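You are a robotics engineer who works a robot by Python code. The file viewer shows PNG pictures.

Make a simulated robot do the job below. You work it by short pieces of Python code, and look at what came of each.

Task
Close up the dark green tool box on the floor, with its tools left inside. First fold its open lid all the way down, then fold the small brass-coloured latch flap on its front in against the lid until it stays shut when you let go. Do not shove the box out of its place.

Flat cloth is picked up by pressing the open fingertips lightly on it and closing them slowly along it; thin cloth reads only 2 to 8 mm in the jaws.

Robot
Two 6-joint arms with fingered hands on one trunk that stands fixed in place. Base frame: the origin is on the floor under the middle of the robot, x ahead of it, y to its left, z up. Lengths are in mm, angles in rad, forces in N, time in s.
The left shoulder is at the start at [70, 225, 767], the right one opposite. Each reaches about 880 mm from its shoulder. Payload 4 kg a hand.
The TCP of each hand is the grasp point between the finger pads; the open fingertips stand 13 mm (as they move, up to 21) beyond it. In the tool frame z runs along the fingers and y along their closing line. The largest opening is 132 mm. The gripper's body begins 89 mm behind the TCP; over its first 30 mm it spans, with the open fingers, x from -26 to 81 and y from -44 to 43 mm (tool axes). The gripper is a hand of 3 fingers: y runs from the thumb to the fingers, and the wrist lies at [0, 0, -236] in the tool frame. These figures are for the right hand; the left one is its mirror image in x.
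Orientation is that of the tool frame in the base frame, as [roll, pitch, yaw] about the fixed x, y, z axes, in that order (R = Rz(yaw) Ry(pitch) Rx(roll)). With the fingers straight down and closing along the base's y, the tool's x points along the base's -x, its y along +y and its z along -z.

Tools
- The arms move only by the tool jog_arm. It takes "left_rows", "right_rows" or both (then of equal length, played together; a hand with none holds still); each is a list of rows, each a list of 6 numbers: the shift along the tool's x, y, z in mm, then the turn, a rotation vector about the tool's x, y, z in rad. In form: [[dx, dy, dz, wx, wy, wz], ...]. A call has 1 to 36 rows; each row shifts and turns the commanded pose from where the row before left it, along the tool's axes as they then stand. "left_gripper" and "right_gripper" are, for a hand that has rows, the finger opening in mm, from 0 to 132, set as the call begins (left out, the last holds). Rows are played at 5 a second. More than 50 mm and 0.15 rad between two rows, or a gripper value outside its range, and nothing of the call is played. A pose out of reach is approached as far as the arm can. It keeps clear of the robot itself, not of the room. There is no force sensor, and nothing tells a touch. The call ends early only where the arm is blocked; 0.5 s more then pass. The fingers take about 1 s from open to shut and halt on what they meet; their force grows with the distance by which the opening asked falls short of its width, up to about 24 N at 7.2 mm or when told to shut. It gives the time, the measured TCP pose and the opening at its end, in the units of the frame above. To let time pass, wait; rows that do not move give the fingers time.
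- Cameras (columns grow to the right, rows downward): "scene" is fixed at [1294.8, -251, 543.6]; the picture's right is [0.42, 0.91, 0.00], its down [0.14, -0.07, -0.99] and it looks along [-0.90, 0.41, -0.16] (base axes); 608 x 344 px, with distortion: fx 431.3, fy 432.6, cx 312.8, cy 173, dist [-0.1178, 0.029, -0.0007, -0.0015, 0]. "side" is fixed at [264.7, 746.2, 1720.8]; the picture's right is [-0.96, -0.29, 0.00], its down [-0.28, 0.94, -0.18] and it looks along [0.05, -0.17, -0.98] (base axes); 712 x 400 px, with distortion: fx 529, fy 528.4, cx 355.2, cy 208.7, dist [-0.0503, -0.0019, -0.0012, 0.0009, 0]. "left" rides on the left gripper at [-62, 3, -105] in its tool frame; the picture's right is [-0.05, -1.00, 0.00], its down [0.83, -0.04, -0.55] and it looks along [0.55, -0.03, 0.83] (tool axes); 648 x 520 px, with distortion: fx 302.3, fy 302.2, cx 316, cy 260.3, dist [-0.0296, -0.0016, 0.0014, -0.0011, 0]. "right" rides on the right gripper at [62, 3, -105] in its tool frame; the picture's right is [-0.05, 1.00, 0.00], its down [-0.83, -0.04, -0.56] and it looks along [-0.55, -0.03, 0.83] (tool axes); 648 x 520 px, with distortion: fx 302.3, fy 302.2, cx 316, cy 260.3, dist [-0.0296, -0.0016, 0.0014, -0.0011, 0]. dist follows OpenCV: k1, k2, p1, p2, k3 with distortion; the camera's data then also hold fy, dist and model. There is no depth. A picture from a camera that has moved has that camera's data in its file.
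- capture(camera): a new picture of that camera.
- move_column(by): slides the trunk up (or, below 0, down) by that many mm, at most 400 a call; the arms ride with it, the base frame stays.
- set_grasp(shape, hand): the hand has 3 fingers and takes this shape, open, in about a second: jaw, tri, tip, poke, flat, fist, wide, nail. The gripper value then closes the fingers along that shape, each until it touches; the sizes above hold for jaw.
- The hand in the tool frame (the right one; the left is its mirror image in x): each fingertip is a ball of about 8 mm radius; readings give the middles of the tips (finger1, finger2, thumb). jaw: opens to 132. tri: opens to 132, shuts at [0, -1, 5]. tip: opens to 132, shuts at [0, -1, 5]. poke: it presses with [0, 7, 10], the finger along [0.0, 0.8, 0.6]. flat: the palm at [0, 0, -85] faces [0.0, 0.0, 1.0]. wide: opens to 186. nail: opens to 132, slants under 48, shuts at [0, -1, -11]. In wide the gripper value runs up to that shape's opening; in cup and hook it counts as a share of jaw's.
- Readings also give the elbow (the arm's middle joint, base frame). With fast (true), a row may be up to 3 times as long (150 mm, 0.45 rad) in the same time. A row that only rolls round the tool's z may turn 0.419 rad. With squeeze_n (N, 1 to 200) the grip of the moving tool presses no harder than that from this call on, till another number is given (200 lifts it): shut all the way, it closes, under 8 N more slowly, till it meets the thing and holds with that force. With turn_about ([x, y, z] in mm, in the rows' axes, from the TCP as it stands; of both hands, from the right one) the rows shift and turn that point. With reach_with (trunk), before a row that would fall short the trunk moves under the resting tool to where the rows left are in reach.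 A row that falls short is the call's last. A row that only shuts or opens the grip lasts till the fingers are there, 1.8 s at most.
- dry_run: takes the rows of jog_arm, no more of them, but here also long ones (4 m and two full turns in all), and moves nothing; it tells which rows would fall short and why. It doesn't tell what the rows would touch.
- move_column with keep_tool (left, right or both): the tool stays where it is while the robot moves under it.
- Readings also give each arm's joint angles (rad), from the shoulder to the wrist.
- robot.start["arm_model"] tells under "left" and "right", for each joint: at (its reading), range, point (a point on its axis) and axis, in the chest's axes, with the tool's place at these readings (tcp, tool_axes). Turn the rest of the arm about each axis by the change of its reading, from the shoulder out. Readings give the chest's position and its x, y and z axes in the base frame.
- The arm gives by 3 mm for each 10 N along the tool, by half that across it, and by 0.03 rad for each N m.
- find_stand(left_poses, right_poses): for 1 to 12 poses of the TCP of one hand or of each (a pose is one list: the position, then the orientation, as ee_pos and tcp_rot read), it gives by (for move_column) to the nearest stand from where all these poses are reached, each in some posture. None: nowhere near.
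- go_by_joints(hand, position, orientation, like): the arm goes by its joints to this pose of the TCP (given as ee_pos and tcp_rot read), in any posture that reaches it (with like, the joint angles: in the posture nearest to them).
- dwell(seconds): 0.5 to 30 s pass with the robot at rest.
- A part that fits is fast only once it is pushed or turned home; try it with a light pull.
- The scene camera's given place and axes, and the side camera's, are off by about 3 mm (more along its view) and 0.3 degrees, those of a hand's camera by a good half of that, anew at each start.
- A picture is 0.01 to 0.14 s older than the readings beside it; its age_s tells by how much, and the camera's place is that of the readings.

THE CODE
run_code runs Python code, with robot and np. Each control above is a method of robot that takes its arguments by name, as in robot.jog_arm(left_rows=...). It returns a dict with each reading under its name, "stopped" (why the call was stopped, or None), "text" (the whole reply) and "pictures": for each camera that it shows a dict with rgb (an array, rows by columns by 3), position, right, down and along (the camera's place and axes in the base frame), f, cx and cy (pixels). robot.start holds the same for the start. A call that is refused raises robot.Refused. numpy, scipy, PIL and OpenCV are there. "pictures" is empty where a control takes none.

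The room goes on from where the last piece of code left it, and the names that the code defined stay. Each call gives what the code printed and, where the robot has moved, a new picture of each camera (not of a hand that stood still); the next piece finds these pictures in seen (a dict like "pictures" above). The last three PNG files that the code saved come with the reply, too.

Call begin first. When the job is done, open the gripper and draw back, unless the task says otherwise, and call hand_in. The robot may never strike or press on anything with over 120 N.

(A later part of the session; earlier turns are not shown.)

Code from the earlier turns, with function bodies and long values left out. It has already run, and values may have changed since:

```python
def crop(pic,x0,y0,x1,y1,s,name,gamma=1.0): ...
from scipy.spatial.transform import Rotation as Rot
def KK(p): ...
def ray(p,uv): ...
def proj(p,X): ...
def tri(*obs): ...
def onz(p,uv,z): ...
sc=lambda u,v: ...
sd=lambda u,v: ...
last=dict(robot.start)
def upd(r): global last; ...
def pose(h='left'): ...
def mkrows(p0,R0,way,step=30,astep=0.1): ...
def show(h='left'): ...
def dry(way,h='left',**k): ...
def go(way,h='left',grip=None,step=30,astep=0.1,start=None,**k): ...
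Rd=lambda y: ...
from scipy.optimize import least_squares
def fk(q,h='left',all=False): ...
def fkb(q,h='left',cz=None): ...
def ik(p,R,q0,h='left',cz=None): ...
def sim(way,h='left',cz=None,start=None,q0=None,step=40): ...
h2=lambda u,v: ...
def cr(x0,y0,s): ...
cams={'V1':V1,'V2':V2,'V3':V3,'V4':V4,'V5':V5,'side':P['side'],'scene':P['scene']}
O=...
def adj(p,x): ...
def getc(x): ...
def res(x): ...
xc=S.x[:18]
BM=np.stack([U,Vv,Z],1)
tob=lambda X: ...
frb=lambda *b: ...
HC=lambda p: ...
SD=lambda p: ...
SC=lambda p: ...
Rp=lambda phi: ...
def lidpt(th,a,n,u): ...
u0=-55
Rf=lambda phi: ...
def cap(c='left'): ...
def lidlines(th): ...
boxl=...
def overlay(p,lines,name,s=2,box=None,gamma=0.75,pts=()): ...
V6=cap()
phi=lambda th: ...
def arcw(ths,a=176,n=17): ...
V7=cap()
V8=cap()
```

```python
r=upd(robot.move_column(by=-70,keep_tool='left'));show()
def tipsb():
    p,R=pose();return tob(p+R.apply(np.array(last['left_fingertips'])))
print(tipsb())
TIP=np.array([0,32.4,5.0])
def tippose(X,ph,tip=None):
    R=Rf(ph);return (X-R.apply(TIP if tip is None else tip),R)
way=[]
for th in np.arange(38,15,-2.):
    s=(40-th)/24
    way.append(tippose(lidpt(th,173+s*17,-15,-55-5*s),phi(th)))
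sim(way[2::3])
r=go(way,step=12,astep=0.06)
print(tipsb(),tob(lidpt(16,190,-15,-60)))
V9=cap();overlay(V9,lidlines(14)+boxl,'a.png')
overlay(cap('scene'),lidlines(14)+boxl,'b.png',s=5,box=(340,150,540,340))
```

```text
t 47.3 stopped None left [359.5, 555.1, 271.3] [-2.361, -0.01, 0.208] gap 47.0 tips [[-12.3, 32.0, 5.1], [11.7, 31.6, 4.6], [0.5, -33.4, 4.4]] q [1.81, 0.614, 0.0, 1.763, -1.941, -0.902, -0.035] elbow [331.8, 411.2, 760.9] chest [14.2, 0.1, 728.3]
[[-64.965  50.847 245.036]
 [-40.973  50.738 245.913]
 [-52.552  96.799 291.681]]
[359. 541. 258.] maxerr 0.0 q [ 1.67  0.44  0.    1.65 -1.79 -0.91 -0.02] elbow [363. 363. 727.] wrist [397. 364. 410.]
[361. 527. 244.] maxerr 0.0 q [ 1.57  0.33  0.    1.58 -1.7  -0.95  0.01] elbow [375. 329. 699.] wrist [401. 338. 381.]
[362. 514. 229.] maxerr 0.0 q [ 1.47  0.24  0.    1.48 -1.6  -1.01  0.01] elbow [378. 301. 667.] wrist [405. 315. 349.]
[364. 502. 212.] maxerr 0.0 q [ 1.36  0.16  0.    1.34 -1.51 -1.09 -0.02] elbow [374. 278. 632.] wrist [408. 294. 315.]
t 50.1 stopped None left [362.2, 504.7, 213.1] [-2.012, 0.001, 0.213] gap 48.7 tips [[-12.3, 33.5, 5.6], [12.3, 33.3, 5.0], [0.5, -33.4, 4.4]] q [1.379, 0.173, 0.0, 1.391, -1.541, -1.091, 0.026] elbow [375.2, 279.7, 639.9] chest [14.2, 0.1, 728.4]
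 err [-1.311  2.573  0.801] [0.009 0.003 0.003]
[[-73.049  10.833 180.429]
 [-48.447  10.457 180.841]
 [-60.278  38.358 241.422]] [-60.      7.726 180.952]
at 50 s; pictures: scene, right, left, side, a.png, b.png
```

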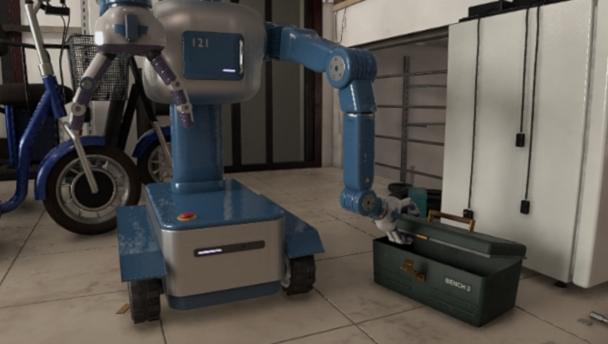

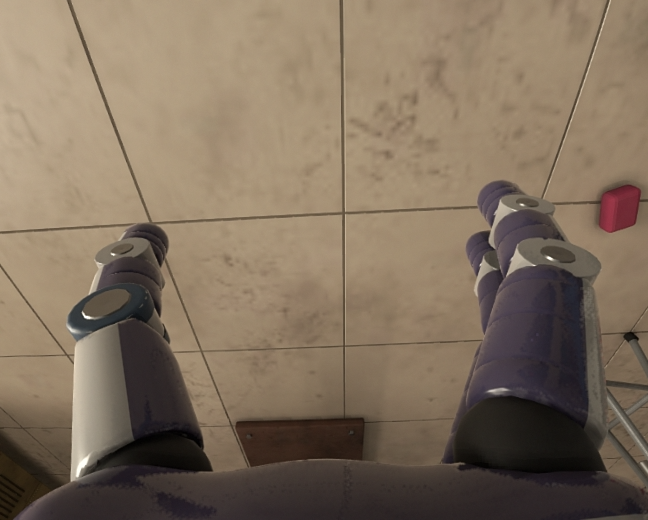

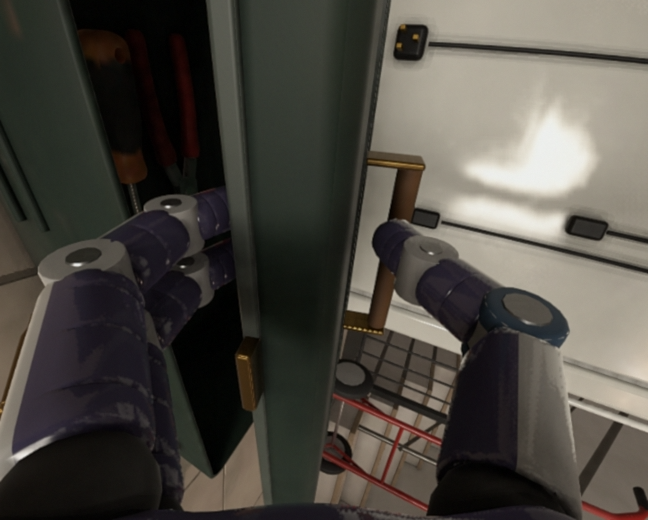

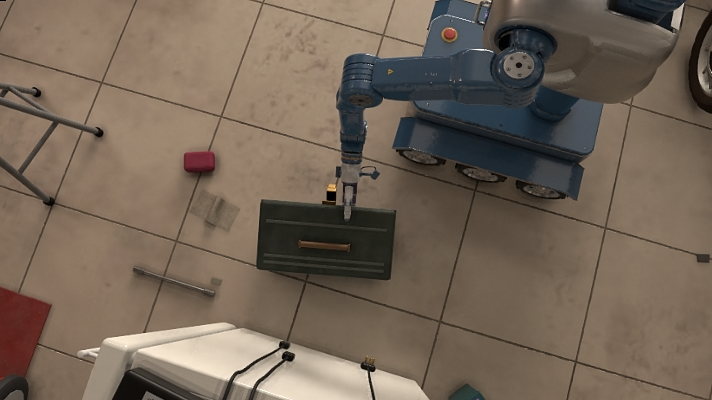

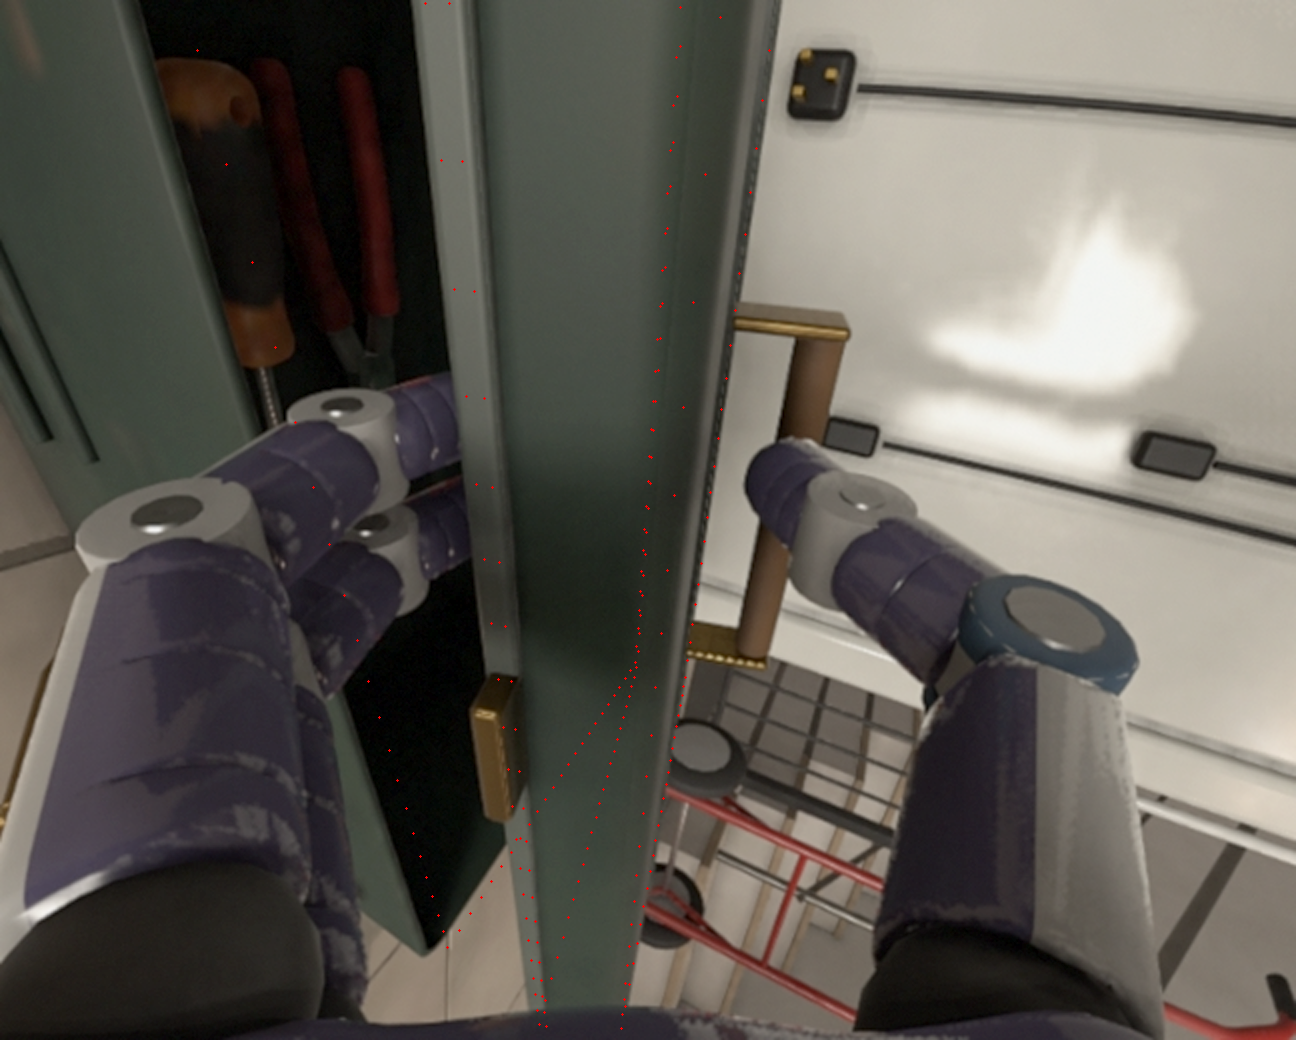

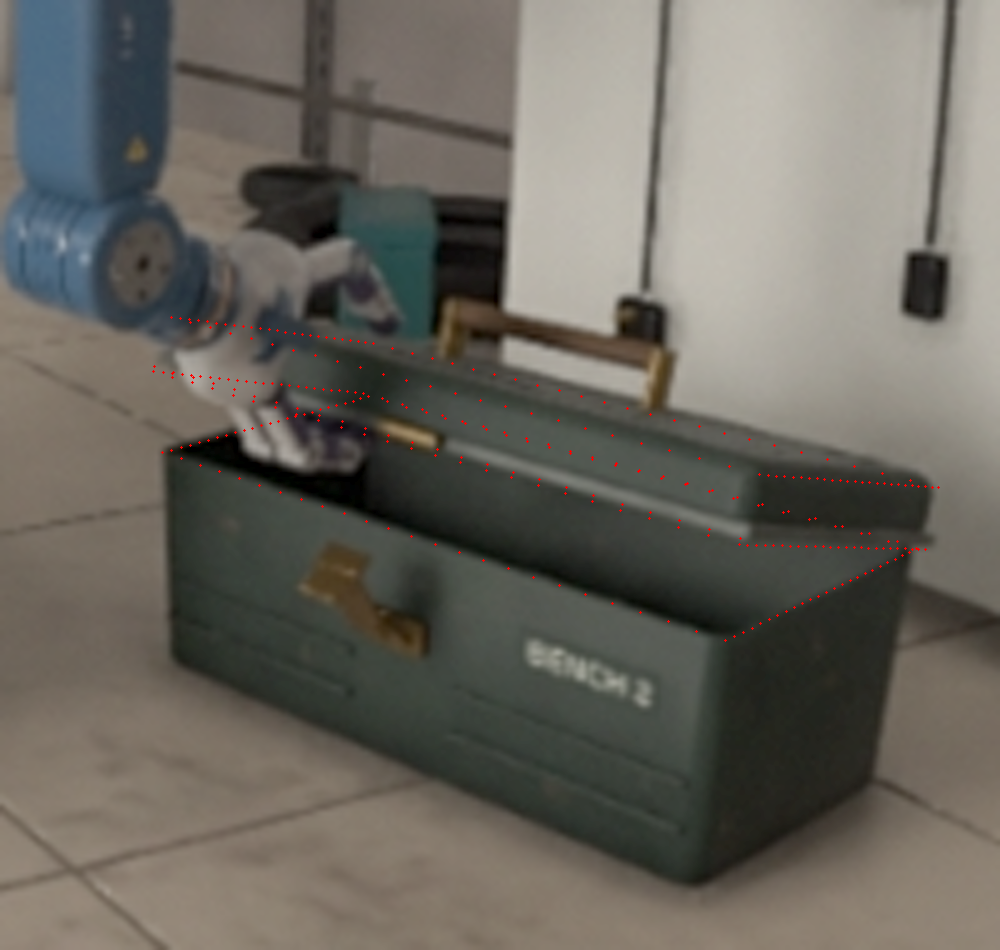

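```python
def unadj(p,x):
    M2=np.stack([p['right'],p['down'],p['along']],1)
    M=M2@Rot.from_rotvec(x[3:]).as_matrix().T
    q=dict(p);q['position']=p['position']-M@x[:3];q['right'],q['down'],q['along']=M.T
    return q
for k,v in (('V6',V6),('V7',V7),('V8',V8),('V9',V9)): cams[k]=unadj(v,xc[:6])
O['tile']['V6']=h2(76,222)
O['wrench'].update(V6=h2(355,171),V7=h2(278,187),V8=h2(100,203))
O['L+']['V6']=h2(551,857)
O['keeper']['V6']=h2(545,546)
O['handle+']['V6']=h2(684,531);O['handle-']['V6']=h2(713,256)
O['F+']['V9']=h2(428,950)
O['screw']={'V1':h2(794,374),'V2':h2(611,448),'V3':h2(378,558),'V4':h2(340,617),'V6':h2(401,106),'V7':h2(352,99),'V8':h2(231,80),'V9':h2(241,110),'side':sd(843,438)}
O['tile4']={'V6':h2(523,704),'side':None}
del O['tile4']
names=list(O)
X0=np.array([tri(*[(cams[c],uv) for c,uv in O[n].items()])[0] for n in names])
vk=[k for k in cams if k[0]=='V'];nv=len(vk);n0=18+6*nv
def getc2(x):
    C=getc(x)
    for i,k in enumerate(vk):C[k]=adj(C[k],x[18+6*i:24+6*i])
    return C
def res2(x):
    C=getc2(x);X=x[n0:].reshape(-1,3);r=[]
    for n,Xn in zip(names,X):
        for c,uv in O[n].items(): r+=list((proj(C[c],Xn)[0]-uv)/0.8)
        if n.startswith('tile') or n=='sq': r.append(Xn[2]/0.5)
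    r+=list(x[0:3]/2)+list(x[3:6]/0.004)+list(x[6:9]/4)+list(x[9:12]/0.005)+list(x[12:15]/4)+list(x[15:18]/0.006)
    r+=list((x[18:n0].reshape(-1,6)/np.array([.6,.6,.6,.002,.002,.002])).ravel())
    return np.array(r)
S2=least_squares(res2,np.r_[np.zeros(n0),X0.ravel()],loss='soft_l1',x_scale='jac',max_nfev=40)
xc2=S2.x[:18];print(xc2.reshape(3,6),np.sqrt(np.mean(S2.fun**2)));print(S2.x[18:n0].reshape(-1,6))
W2=dict(zip(names,S2.x[n0:].reshape(-1,3)))
C=getc2(S2.x)
for n in names:print(n,np.round(tob(W2[n]),1),{c:np.round(proj(C[c],W2[n])[0]-uv,1).tolist() for c,uv in O[n].items()})
```

```text
[[ 1.147  0.239  2.796  0.001 -0.001  0.   ]
 [-0.939  0.525  0.22   0.    -0.002  0.001]
 [ 2.348  1.029 -5.501  0.001  0.011  0.002]] 0.5295510508953406
[[-0.135  0.27  -0.066 -0.002 -0.    -0.   ]
 [ 0.092 -0.161  0.308  0.002 -0.     0.   ]
 [-0.56   0.167  0.029 -0.    -0.003  0.   ]
 [ 0.382 -0.251 -0.156 -0.     0.     0.   ]
 [ 0.115  0.09  -0.059  0.001  0.001 -0.   ]
 [ 0.037  0.105  0.332 -0.001  0.001 -0.   ]
 [ 0.002  0.099  0.105 -0.001  0.    -0.   ]
 [-0.135 -0.11  -0.138  0.001 -0.001 -0.   ]
 [ 0.209 -0.188 -0.144  0.001  0.     0.   ]]
tile [ -30.9 -221.1    0.1] {'V1': [-0.8, 0.2], 'V2': [-0.5, -0.4], 'V3': [-0.7, 0.5], 'V4': [0.7, -0.0], 'V5': [0.7, -0.1], 'side': [-0.5, -0.2], 'V6': [0.1, 0.1]}
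tile2 [-471.6 -124.5   -0. ] {'V1': [2.1, 0.6], 'V2': [-1.3, 0.1], 'V3': [0.3, -0.3], 'V4': [-0.1, 0.2], 'V5': [-0.2, -0.3]}
tile3 [-378.4  314.5    0. ] {'V1': [-0.2, 0.9], 'V2': [0.2, -1.2]}
sq [-1240.9    44.7     0. ] {'V1': [0.0, -0.2], 'V2': [0.1, 0.1], 'side': [0.0, 0.1]}
wrench [-76.9  32.3  12.3] {'V1': [0.7, 0.0], 'V2': [0.8, 0.1], 'side': [0.3, 0.0], 'V6': [0.1, 0.4], 'V7': [0.4, -0.2], 'V8': [0.1, -0.1]}
F- [-190.3   -3.7  139.8] {'V2': [-0.5, -0.6], 'V3': [-0.3, 0.3], 'V4': [-0.2, -0.0], 'V5': [0.6, 0.1], 'side': [-0.7, -0.2], 'scene': [-0.6, -0.2]}
F+ [191.4  -2.9 137.1] {'V2': [0.1, 0.5], 'side': [-0.2, 0.0], 'scene': [2.0, 1.1], 'V9': [0.2, 0.1]}
B- [-191.7  189.1  140.5] {'V1': [-0.8, 0.2], 'V2': [0.5, -0.1], 'side': [-0.3, -0.4], 'scene': [0.0, -0.2]}
B+ [185.7 190.2 139. ] {'V2': [-0.2, -0.3], 'side': [1.3, -0.2], 'scene': [-0.5, 0.2]}
L- [-198.4  234.8  342.4] {'V1': [-0.2, -0.1], 'V2': [0.4, 0.0], 'side': [-0.2, 0.2], 'scene': [0.1, -0.8]}
L+ [196.9 234.4 342.5] {'side': [0.0, -0.8], 'scene': [0.3, -0.6], 'V6': [0.2, -0.2]}
Ltop- [-195.2  266.5  329.7] {'V1': [0.1, 0.0], 'side': [-0.1, 0.3]}
keeper [ -1.4 237.8 347.4] {'V1': [0.3, 0.1], 'side': [0.2, 0.2], 'scene': [-0.1, 0.9], 'V6': [0.2, 0.2]}
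handle+ [ 69.7 286.7 226.7] {'V1': [-0.5, -0.0], 'side': [-0.1, 0.4], 'V6': [-1.3, -0.2]}
handle- [-70.7 286.1 229.7] {'V1': [-0.2, -0.0], 'side': [0.0, 0.2], 'V6': [-0.2, -0.0]}
tab+ [ 10.6 -80.3 126.7] {'V3': [0.2, -0.0], 'V4': [0.0, -0.1], 'V5': [-0.2, 0.1]}
tab- [-11.1 -80.5 125.8] {'V3': [-0.1, 0.3], 'V4': [-0.3, 0.2], 'V5': [0.4, -0.4]}
hook+ [ 13.5 -55.  144.2] {'V3': [0.2, -0.2], 'V4': [0.2, -0.2], 'V5': [-0.3, 0.3]}
hook- [-15.1 -54.4 142.4] {'V3': [-0.3, 0.0], 'V4': [0.5, -0.2], 'V5': [-0.2, 0.1]}
top+ [ 13.1 -66.9 135.3] {'V3': [-0.0, 0.6], 'V4': [0.1, -0.3], 'V5': [-0.1, -0.1]}
piv+ [ 13.1 -17.   86.9] {'V3': [-0.1, -0.1], 'V4': [0.1, 0.1], 'V5': [0.0, -0.0]}
piv- [-13.4 -16.8  86.2] {'V3': [-0.1, 0.0], 'V4': [0.1, -0.0], 'V5': [-0.0, -0.0]}
plate+ [ 17.5 -13.   94.6] {'V3': [0.2, 0.1], 'V4': [-0.3, -0.0], 'V5': [0.1, -0.1]}
plate- [-18.9 -13.1  94.4] {'V3': [0.1, -0.3], 'V4': [0.1, -0.0], 'V5': [-0.1, 0.2]}
flapbot+ [ 11.7 -36.2  93.8] {'V3': [-0.3, -0.1], 'V4': [0.3, 0.1]}
screw [-119.2   83.3   36.4] {'V1': [0.6, -0.7], 'V2': [-0.1, 0.4], 'V3': [-0.0, -0.9], 'V4': [-1.4, 0.2], 'V6': [0.4, -0.1], 'V7': [-0.3, 0.4], 'V8': [-0.3, -0.0], 'V9': [0.1, -0.3], 'side': [0.3, 0.1]}
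at 50 s; pictures: none, as the robot has not moved
```

```python
xc=xc2;W=W2
HV,HZ=192.5,140.
boxl=[(frb(-191,-5,139),frb(191,-5,139)),(frb(-191,191,139),frb(191,191,139)),(frb(-192,-5,139),frb(-192,191,139)),(frb(192,-5,139),frb(192,191,139))]
Va=cap()
print(tob(Va['position']),tipsb())
def rayb(p,uv):
    o,d=ray(p,uv);return tob(o),d@BM
p=C['V9']
for nm,uvs in {'liplow':[(413,10),(460,430),(485,670)],'liptop':[(470,10),(520,670)],'rim':[(143,5),(258,435),(335,700)],'keeperfrontlow':[(473,712),(486,818)],'keeperfronttop':[(502,714),(510,820)]}.items():
    for uv in uvs:
        o,d=rayb(p,h2(*uv))
        print(nm,[np.round(o+d*(v-o[1])/d[1],1) for v in((-4,-7,-10,-14) if nm!='rim' else (-5,-2))])
for a in(200,203,206,209):print(a,tob(lidpt(15,a,0,0)))
overlay(Va,lidlines(15)+boxl,'a.png')
```

```text
[-119.103  -75.01   254.374] [[-73.049  10.833 180.429]
 [-48.447  10.457 180.841]
 [-60.278  38.358 241.422]]
liplow [array([-130.1,   -4. ,  191.6]), array([-129.6,   -7. ,  194.3]), array([-129.2,  -10. ,  196.9]), array([-128.6,  -14. ,  200.5])]
liplow [array([-75.6,  -4. , 191.9]), array([-77.5,  -7. , 194.5]), array([-79.3, -10. , 197.2]), array([-81.8, -14. , 200.7])]
liplow [array([-18.5,  -4. , 191.1]), array([-22.7,  -7. , 193.7]), array([-27. , -10. , 196.4]), array([-32.7, -14. , 200. ])]
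liptop [array([-129.9,   -4. ,  199.9]), array([-129.5,   -7. ,  202.2]), array([-129. ,  -10. ,  204.5]), array([-128.4,  -14. ,  207.6])]
liptop [array([-23.3,  -4. , 200.4]), array([-27.4,  -7. , 202.7]), array([-31.4, -10. , 205. ]), array([-36.8, -14. , 208.1])]
rim [array([-132.3,   -5. ,  141.5]), array([-132.9,   -2. ,  136.6])]
rim [array([-62.1,  -5. , 138.8]), array([-59.6,  -2. , 133.8])]
rim [array([ 21.8,  -5. , 135.4]), array([ 27.8,  -2. , 130.2])]
keeperfrontlow [array([ -1.5,  -4. , 185.8]), array([ -6.5,  -7. , 188.7]), array([-11.5, -10. , 191.7]), array([-18.1, -14. , 195.5])]
keeperfrontlow [array([ 44.5,  -4. , 184.8]), array([ 37.6,  -7. , 187.7]), array([ 30.6, -10. , 190.7]), array([ 21.4, -14. , 194.6])]
keeperfronttop [array([ -5.8,  -4. , 194.5]), array([-10.6,  -7. , 197. ]), array([-15.4, -10. , 199.5]), array([-21.8, -14. , 202.9])]
keeperfronttop [array([ 38.7,  -4. , 193.3]), array([ 32. ,  -7. , 195.9]), array([ 25.4, -10. , 198.4]), array([ 16.4, -14. , 201.9])]
200 [  0.     -0.685 191.764]
203 [ -0.     -3.583 192.54 ]
206 [ -0.     -6.481 193.317]
209 [  0.     -9.378 194.093]
at 50 s; pictures: a.png
```

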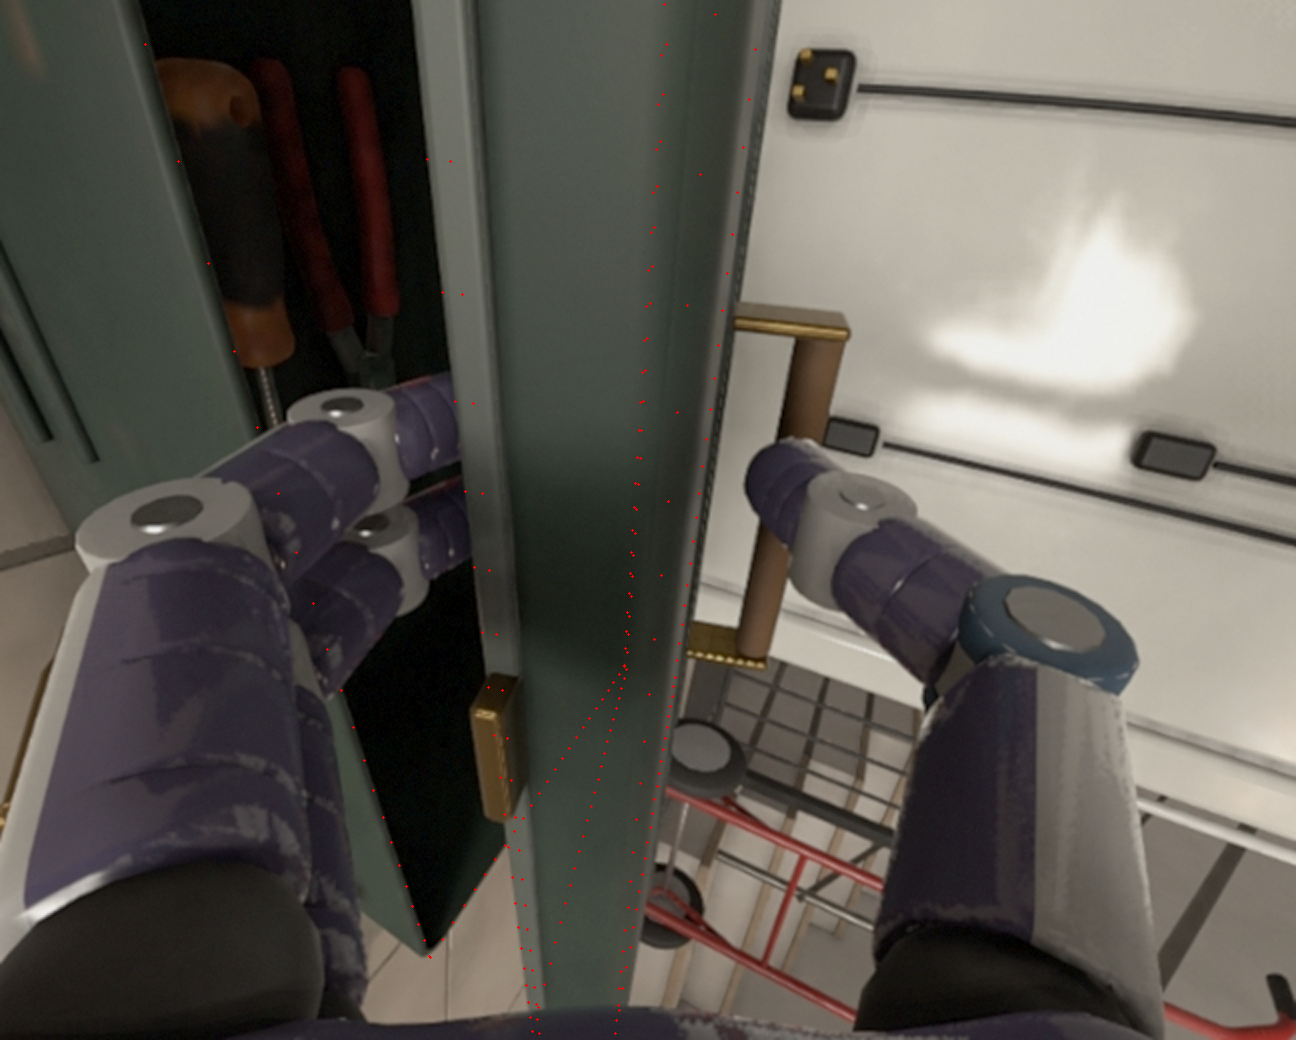

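```python
TIP=np.array([0,33.2,5.2])
way=[tippose(frb(-61,0,170),68),tippose(frb(-61,-5,160),71),tippose(frb(-61,-8,154),72)]
sim(way)
r=go(way,step=4,astep=0.02)
print(tipsb())
Vb=cap();overlay(Vb,lidlines(6.3)+boxl,'a.png')
overlay(cap('scene'),[],'b.png',s=7,box=(340,180,540,340))
```

```text
[365. 492. 203.] maxerr 0.0 q [ 1.28  0.12  0.    1.23 -1.45 -1.16 -0.05] elbow [367. 263. 607.] wrist [410. 278. 291.]
[366. 486. 193.] maxerr 0.0 q [ 1.2   0.09  0.    1.12 -1.41 -1.22 -0.09] elbow [358. 253. 584.] wrist [412. 267. 270.]
[367. 482. 187.] maxerr 0.0 q [ 1.16  0.07  0.    1.06 -1.39 -1.24 -0.11] elbow [353. 249. 573.] wrist [413. 262. 260.]
t 52.5 stopped None left [364.8, 482.1, 185.5] [-1.888, -0.001, 0.206] gap 48.0 tips [[-11.7, 32.9, 4.7], [12.2, 31.7, 5.0], [0.5, -33.4, 4.4]] q [1.197, 0.075, 0.0, 1.14, -1.419, -1.229, -0.044] elbow [360.4, 246.6, 584.3] chest [14.3, 0.1, 728.4]
 err [-1.899 -0.246 -1.682] [-0.003 -0.002 -0.004]
[[-74.597  -8.284 152.764]
 [-50.696  -7.713 153.834]
 [-62.384  12.065 215.862]]
at 52 s; pictures: scene, left, side, a.png, b.png
```

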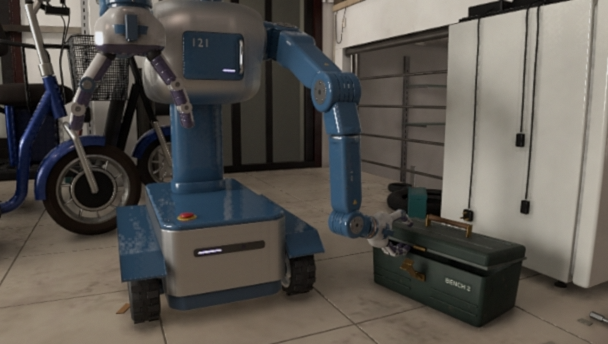

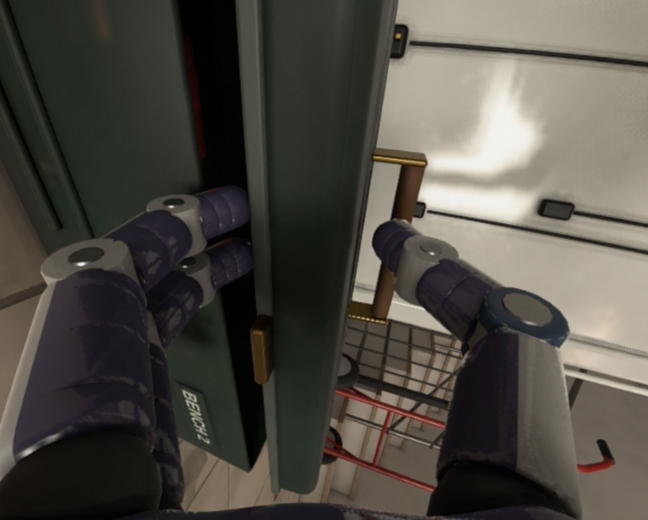

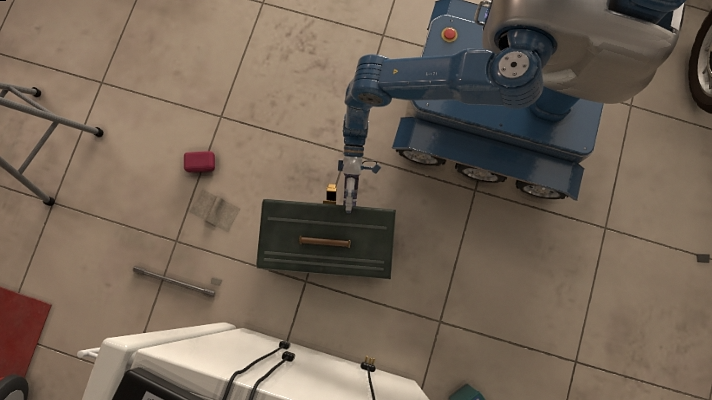

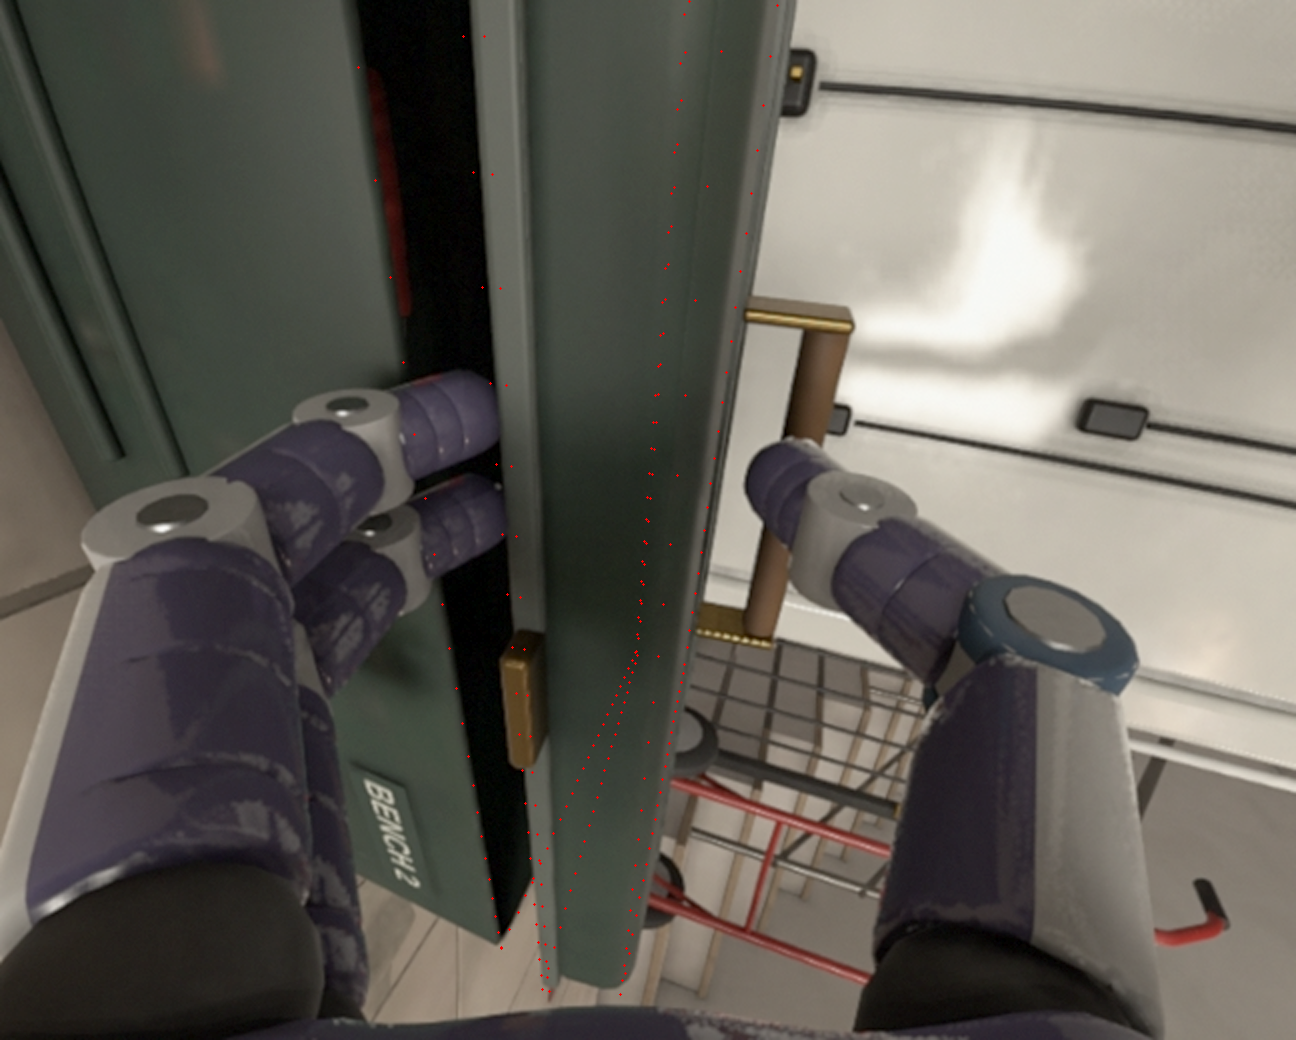

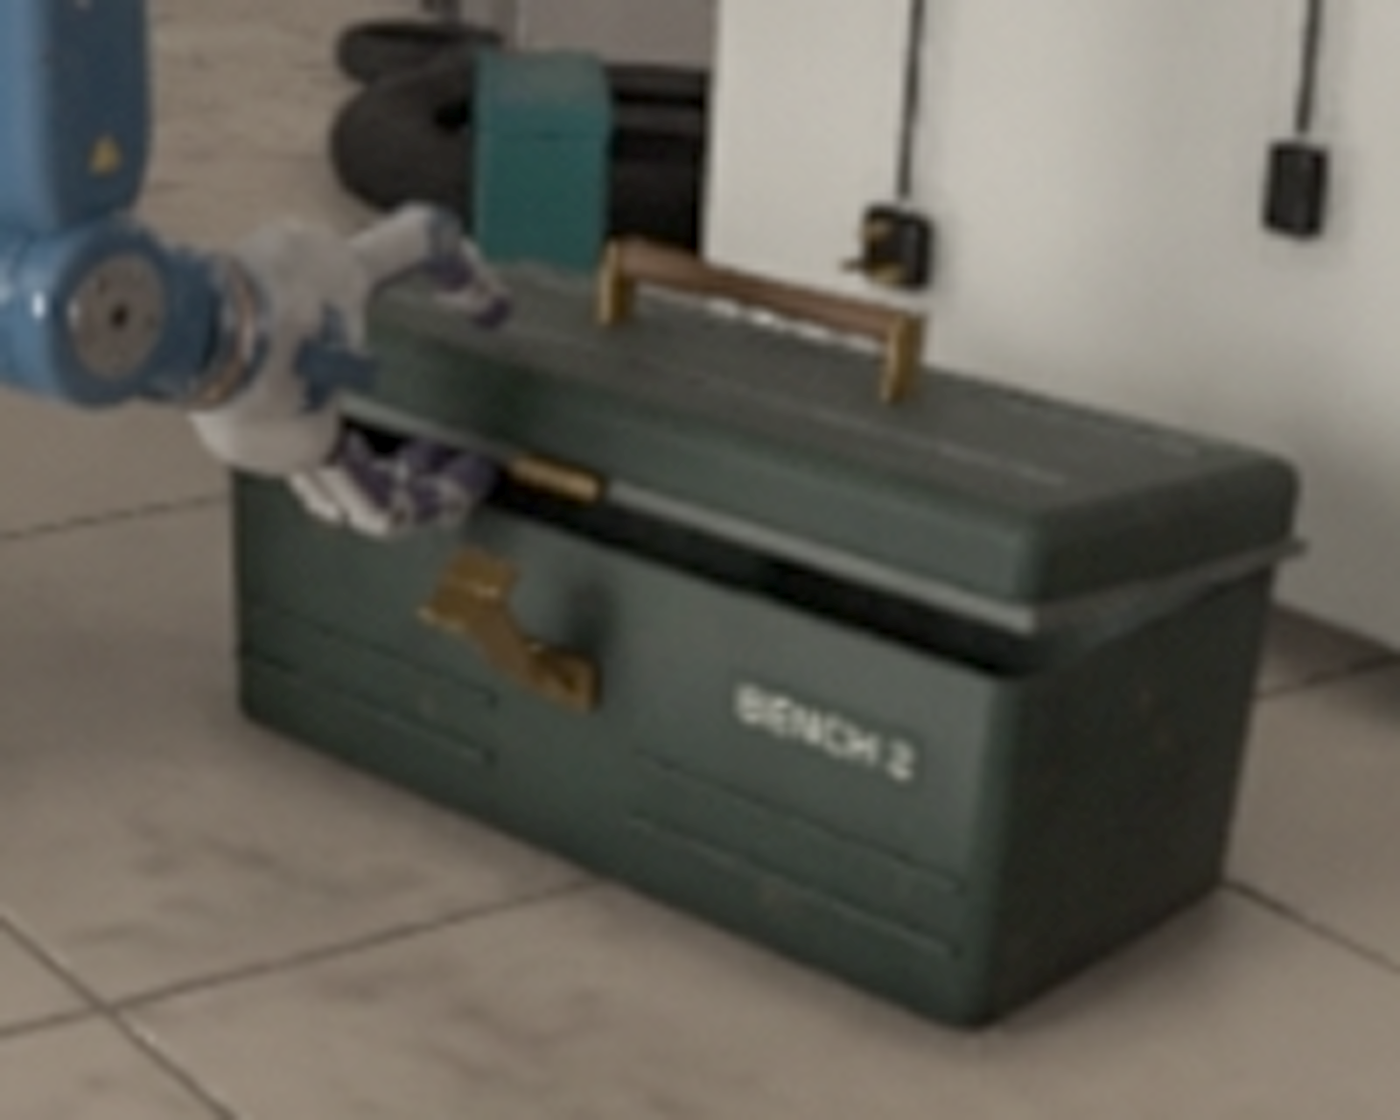

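```python
TIP=np.array([0,32.4,4.9])
way=[tippose(frb(-62,-11,148),73),tippose(frb(-62,-13.5,142),74),tippose(frb(-62,-14.5,135),75),tippose(frb(-62,-15.5,128),76)]
sim(way)
r=go(way,step=2,astep=0.02)
print(tipsb())
Vb=cap();overlay(Vb,lidlines(0)+boxl,'a.png')
overlay(cap('scene'),[],'b.png',s=7,box=(340,180,540,340))
```

```text
[366. 479. 180.] maxerr 0.0 q [ 1.12  0.06  0.    1.   -1.38 -1.27 -0.13] elbow [346. 245. 561.] wrist [413. 258. 250.]
[367. 476. 174.] maxerr 0.0 q [ 1.08  0.05  0.    0.93 -1.36 -1.29 -0.15] elbow [339. 242. 549.] wrist [414. 253. 240.]
[367. 474. 168.] maxerr 0.0 q [ 1.02  0.05  0.    0.85 -1.35 -1.32 -0.19] elbow [329. 240. 536.] wrist [415. 251. 229.]
[368. 473. 161.] maxerr 0.0 q [ 0.97  0.04  0.    0.75 -1.34 -1.35 -0.22] elbow [318. 238. 521.] wrist [415. 248. 218.]
t 56.5 stopped None left [369.4, 471.0, 161.5] [-1.815, 0.004, 0.214] gap 47.9 tips [[-11.7, 32.9, 4.7], [12.2, 31.7, 5.0], [0.5, -33.4, 4.4]] q [1.016, 0.038, 0.0, 0.838, -1.349, -1.337, -0.168] elbow [328.0, 239.3, 531.8] chest [14.2, 0.0, 728.4]
 err [ 1.654 -1.62   0.877] [-0.001  0.004  0.004]
[[-72.537 -17.79  128.487]
 [-48.636 -17.107 129.483]
 [-60.147  -1.998 192.843]]
at 57 s; pictures: scene, left, side, a.png, b.png
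```

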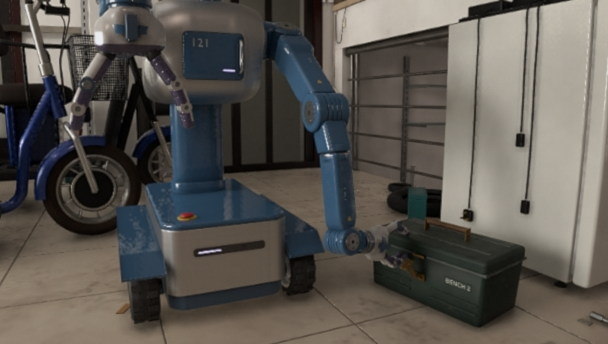

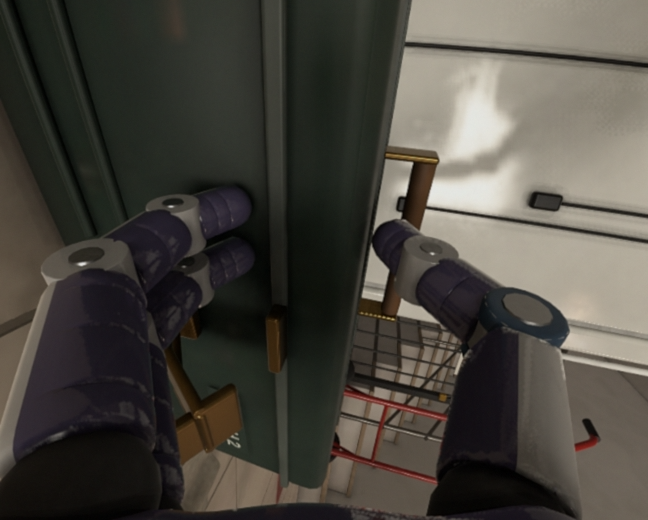

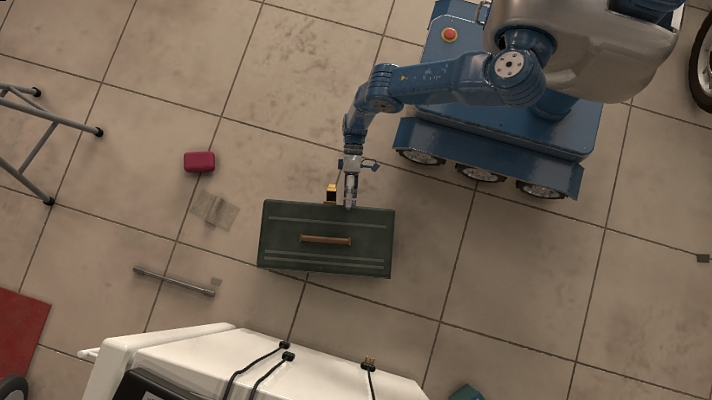

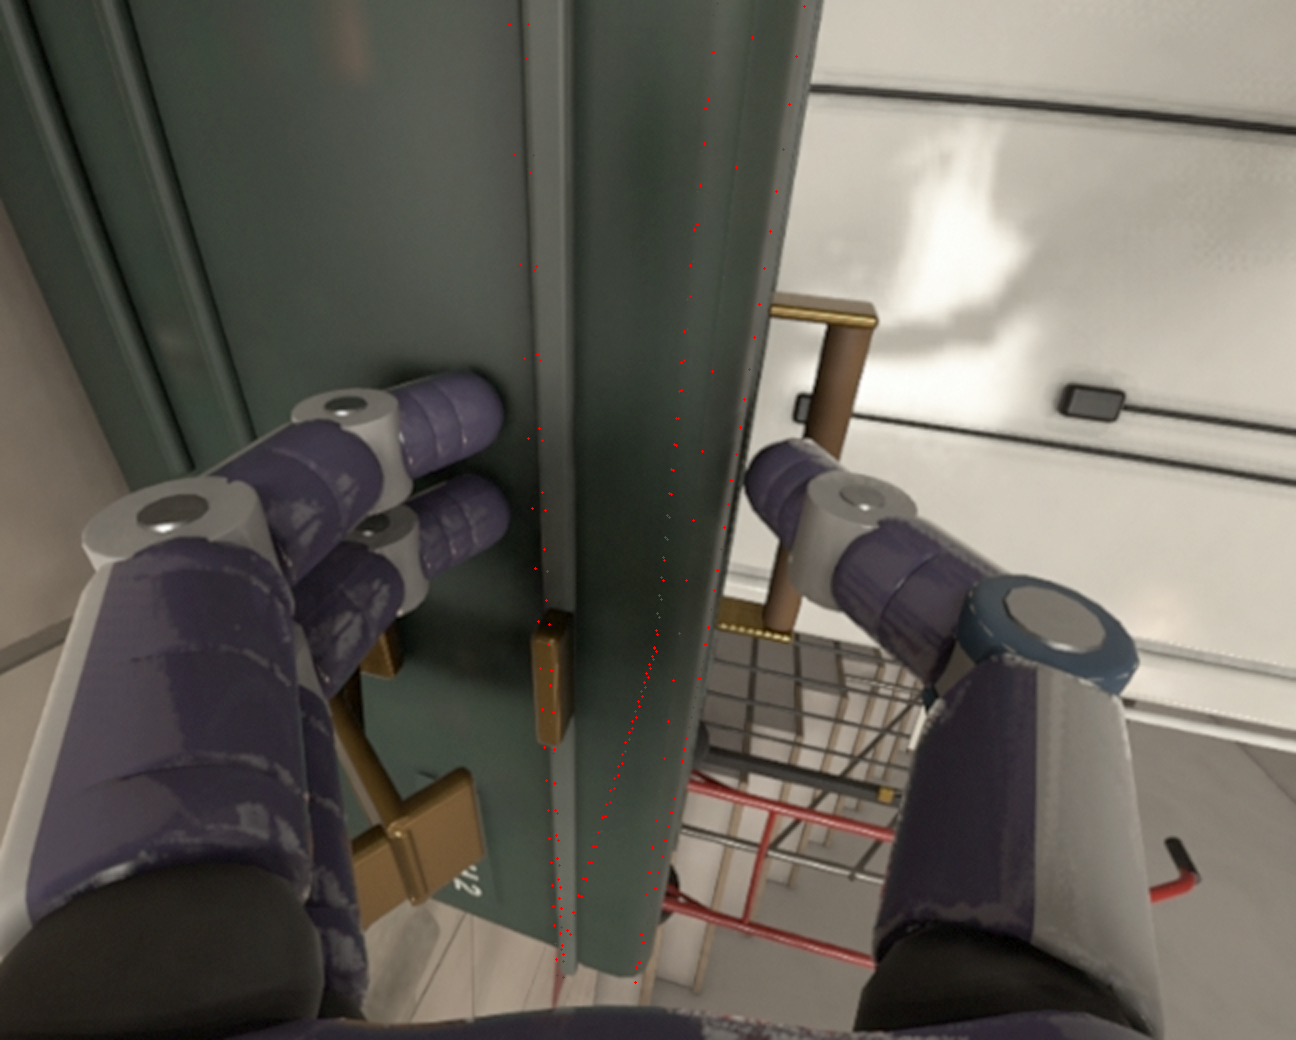

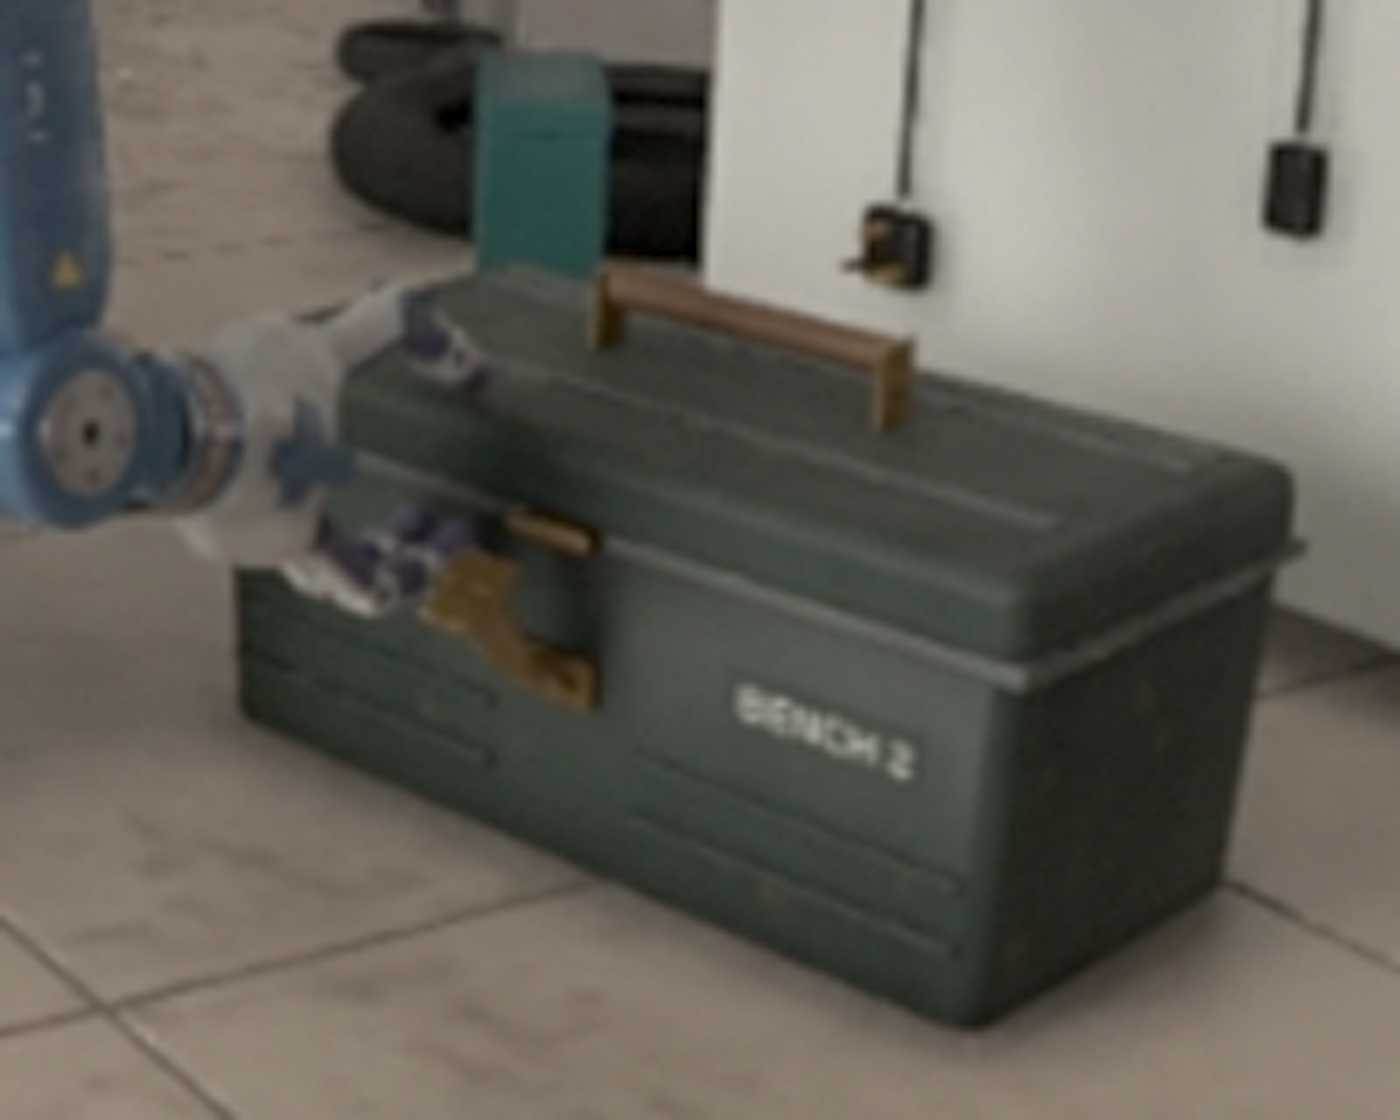

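```python
way=[tippose(frb(-64,-40,132),76),tippose(frb(-64,-50,215),76),tippose(frb(12,-120,220),76)]
sim(way)
r=go(way,step=15,astep=0.05)
r=upd(robot.jog_arm(left_rows=[[0]*6]*3,left_gripper=66))
print(tipsb())
r=upd(robot.move_column(by=-115));show()
print(tipsb())
robot.dwell(seconds=0.5)
Vc=cap();overlay(Vc,[],'a.png',pts=[W[k] for k in('tab+','tab-','hook+','hook-','piv+','piv-','top+')])
overlay(cap('scene'),[],'b.png',s=7,box=(320,180,520,340))
```

```text
[371. 448. 165.] maxerr 0.0 q [ 0.99 -0.    0.    0.77 -1.31 -1.38 -0.21] elbow [322. 224. 526.] wrist [419. 224. 222.]
[373. 438. 248.] maxerr 0.0 q [ 1.32 -0.02  0.    1.27 -1.33 -1.34 -0.05] elbow [375. 217. 620.] wrist [421. 214. 305.]
[462. 386. 253.] maxerr 0.0 q [ 1.22 -0.11  0.    0.82 -1.2  -1.5  -0.37] elbow [360. 188. 590.] wrist [510. 161. 310.]
t 59.9 stopped None left [461.1, 384.1, 253.8] [-1.815, -0.002, 0.209] gap 47.9 tips [[-11.7, 32.9, 4.7], [12.2, 31.7, 5.0], [0.5, -33.4, 4.4]] q [1.276, -0.122, 0.0, 0.927, -1.201, -1.477, -0.302] elbow [366.8, 186.6, 608.0] chest [14.2, 0.0, 728.4]
 err [-0.78  -1.716  1.177] [ 0.001 -0.002 -0.001]
[[  -0.727 -122.006  212.758]
 [  22.87  -123.234  212.683]
 [  10.458 -104.757  293.291]]
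t 63.1 stopped None left [461.9, 385.0, 138.2] [-1.815, -0.002, 0.207] gap 65.3 tips [[-11.7, 40.6, 6.3], [11.9, 41.0, 5.2], [-0.4, -41.7, 3.6]] q [1.279, -0.12, 0.0, 0.922, -1.203, -1.478, -0.309] elbow [368.0, 188.2, 490.9] chest [11.8, 0.4, 612.3]
[[   0.222 -121.39    97.258]
 [  23.819 -122.618   97.183]
 [  11.407 -104.141  177.791]]
at 64 s; pictures: scene, right, left, side, a.png, b.png
```

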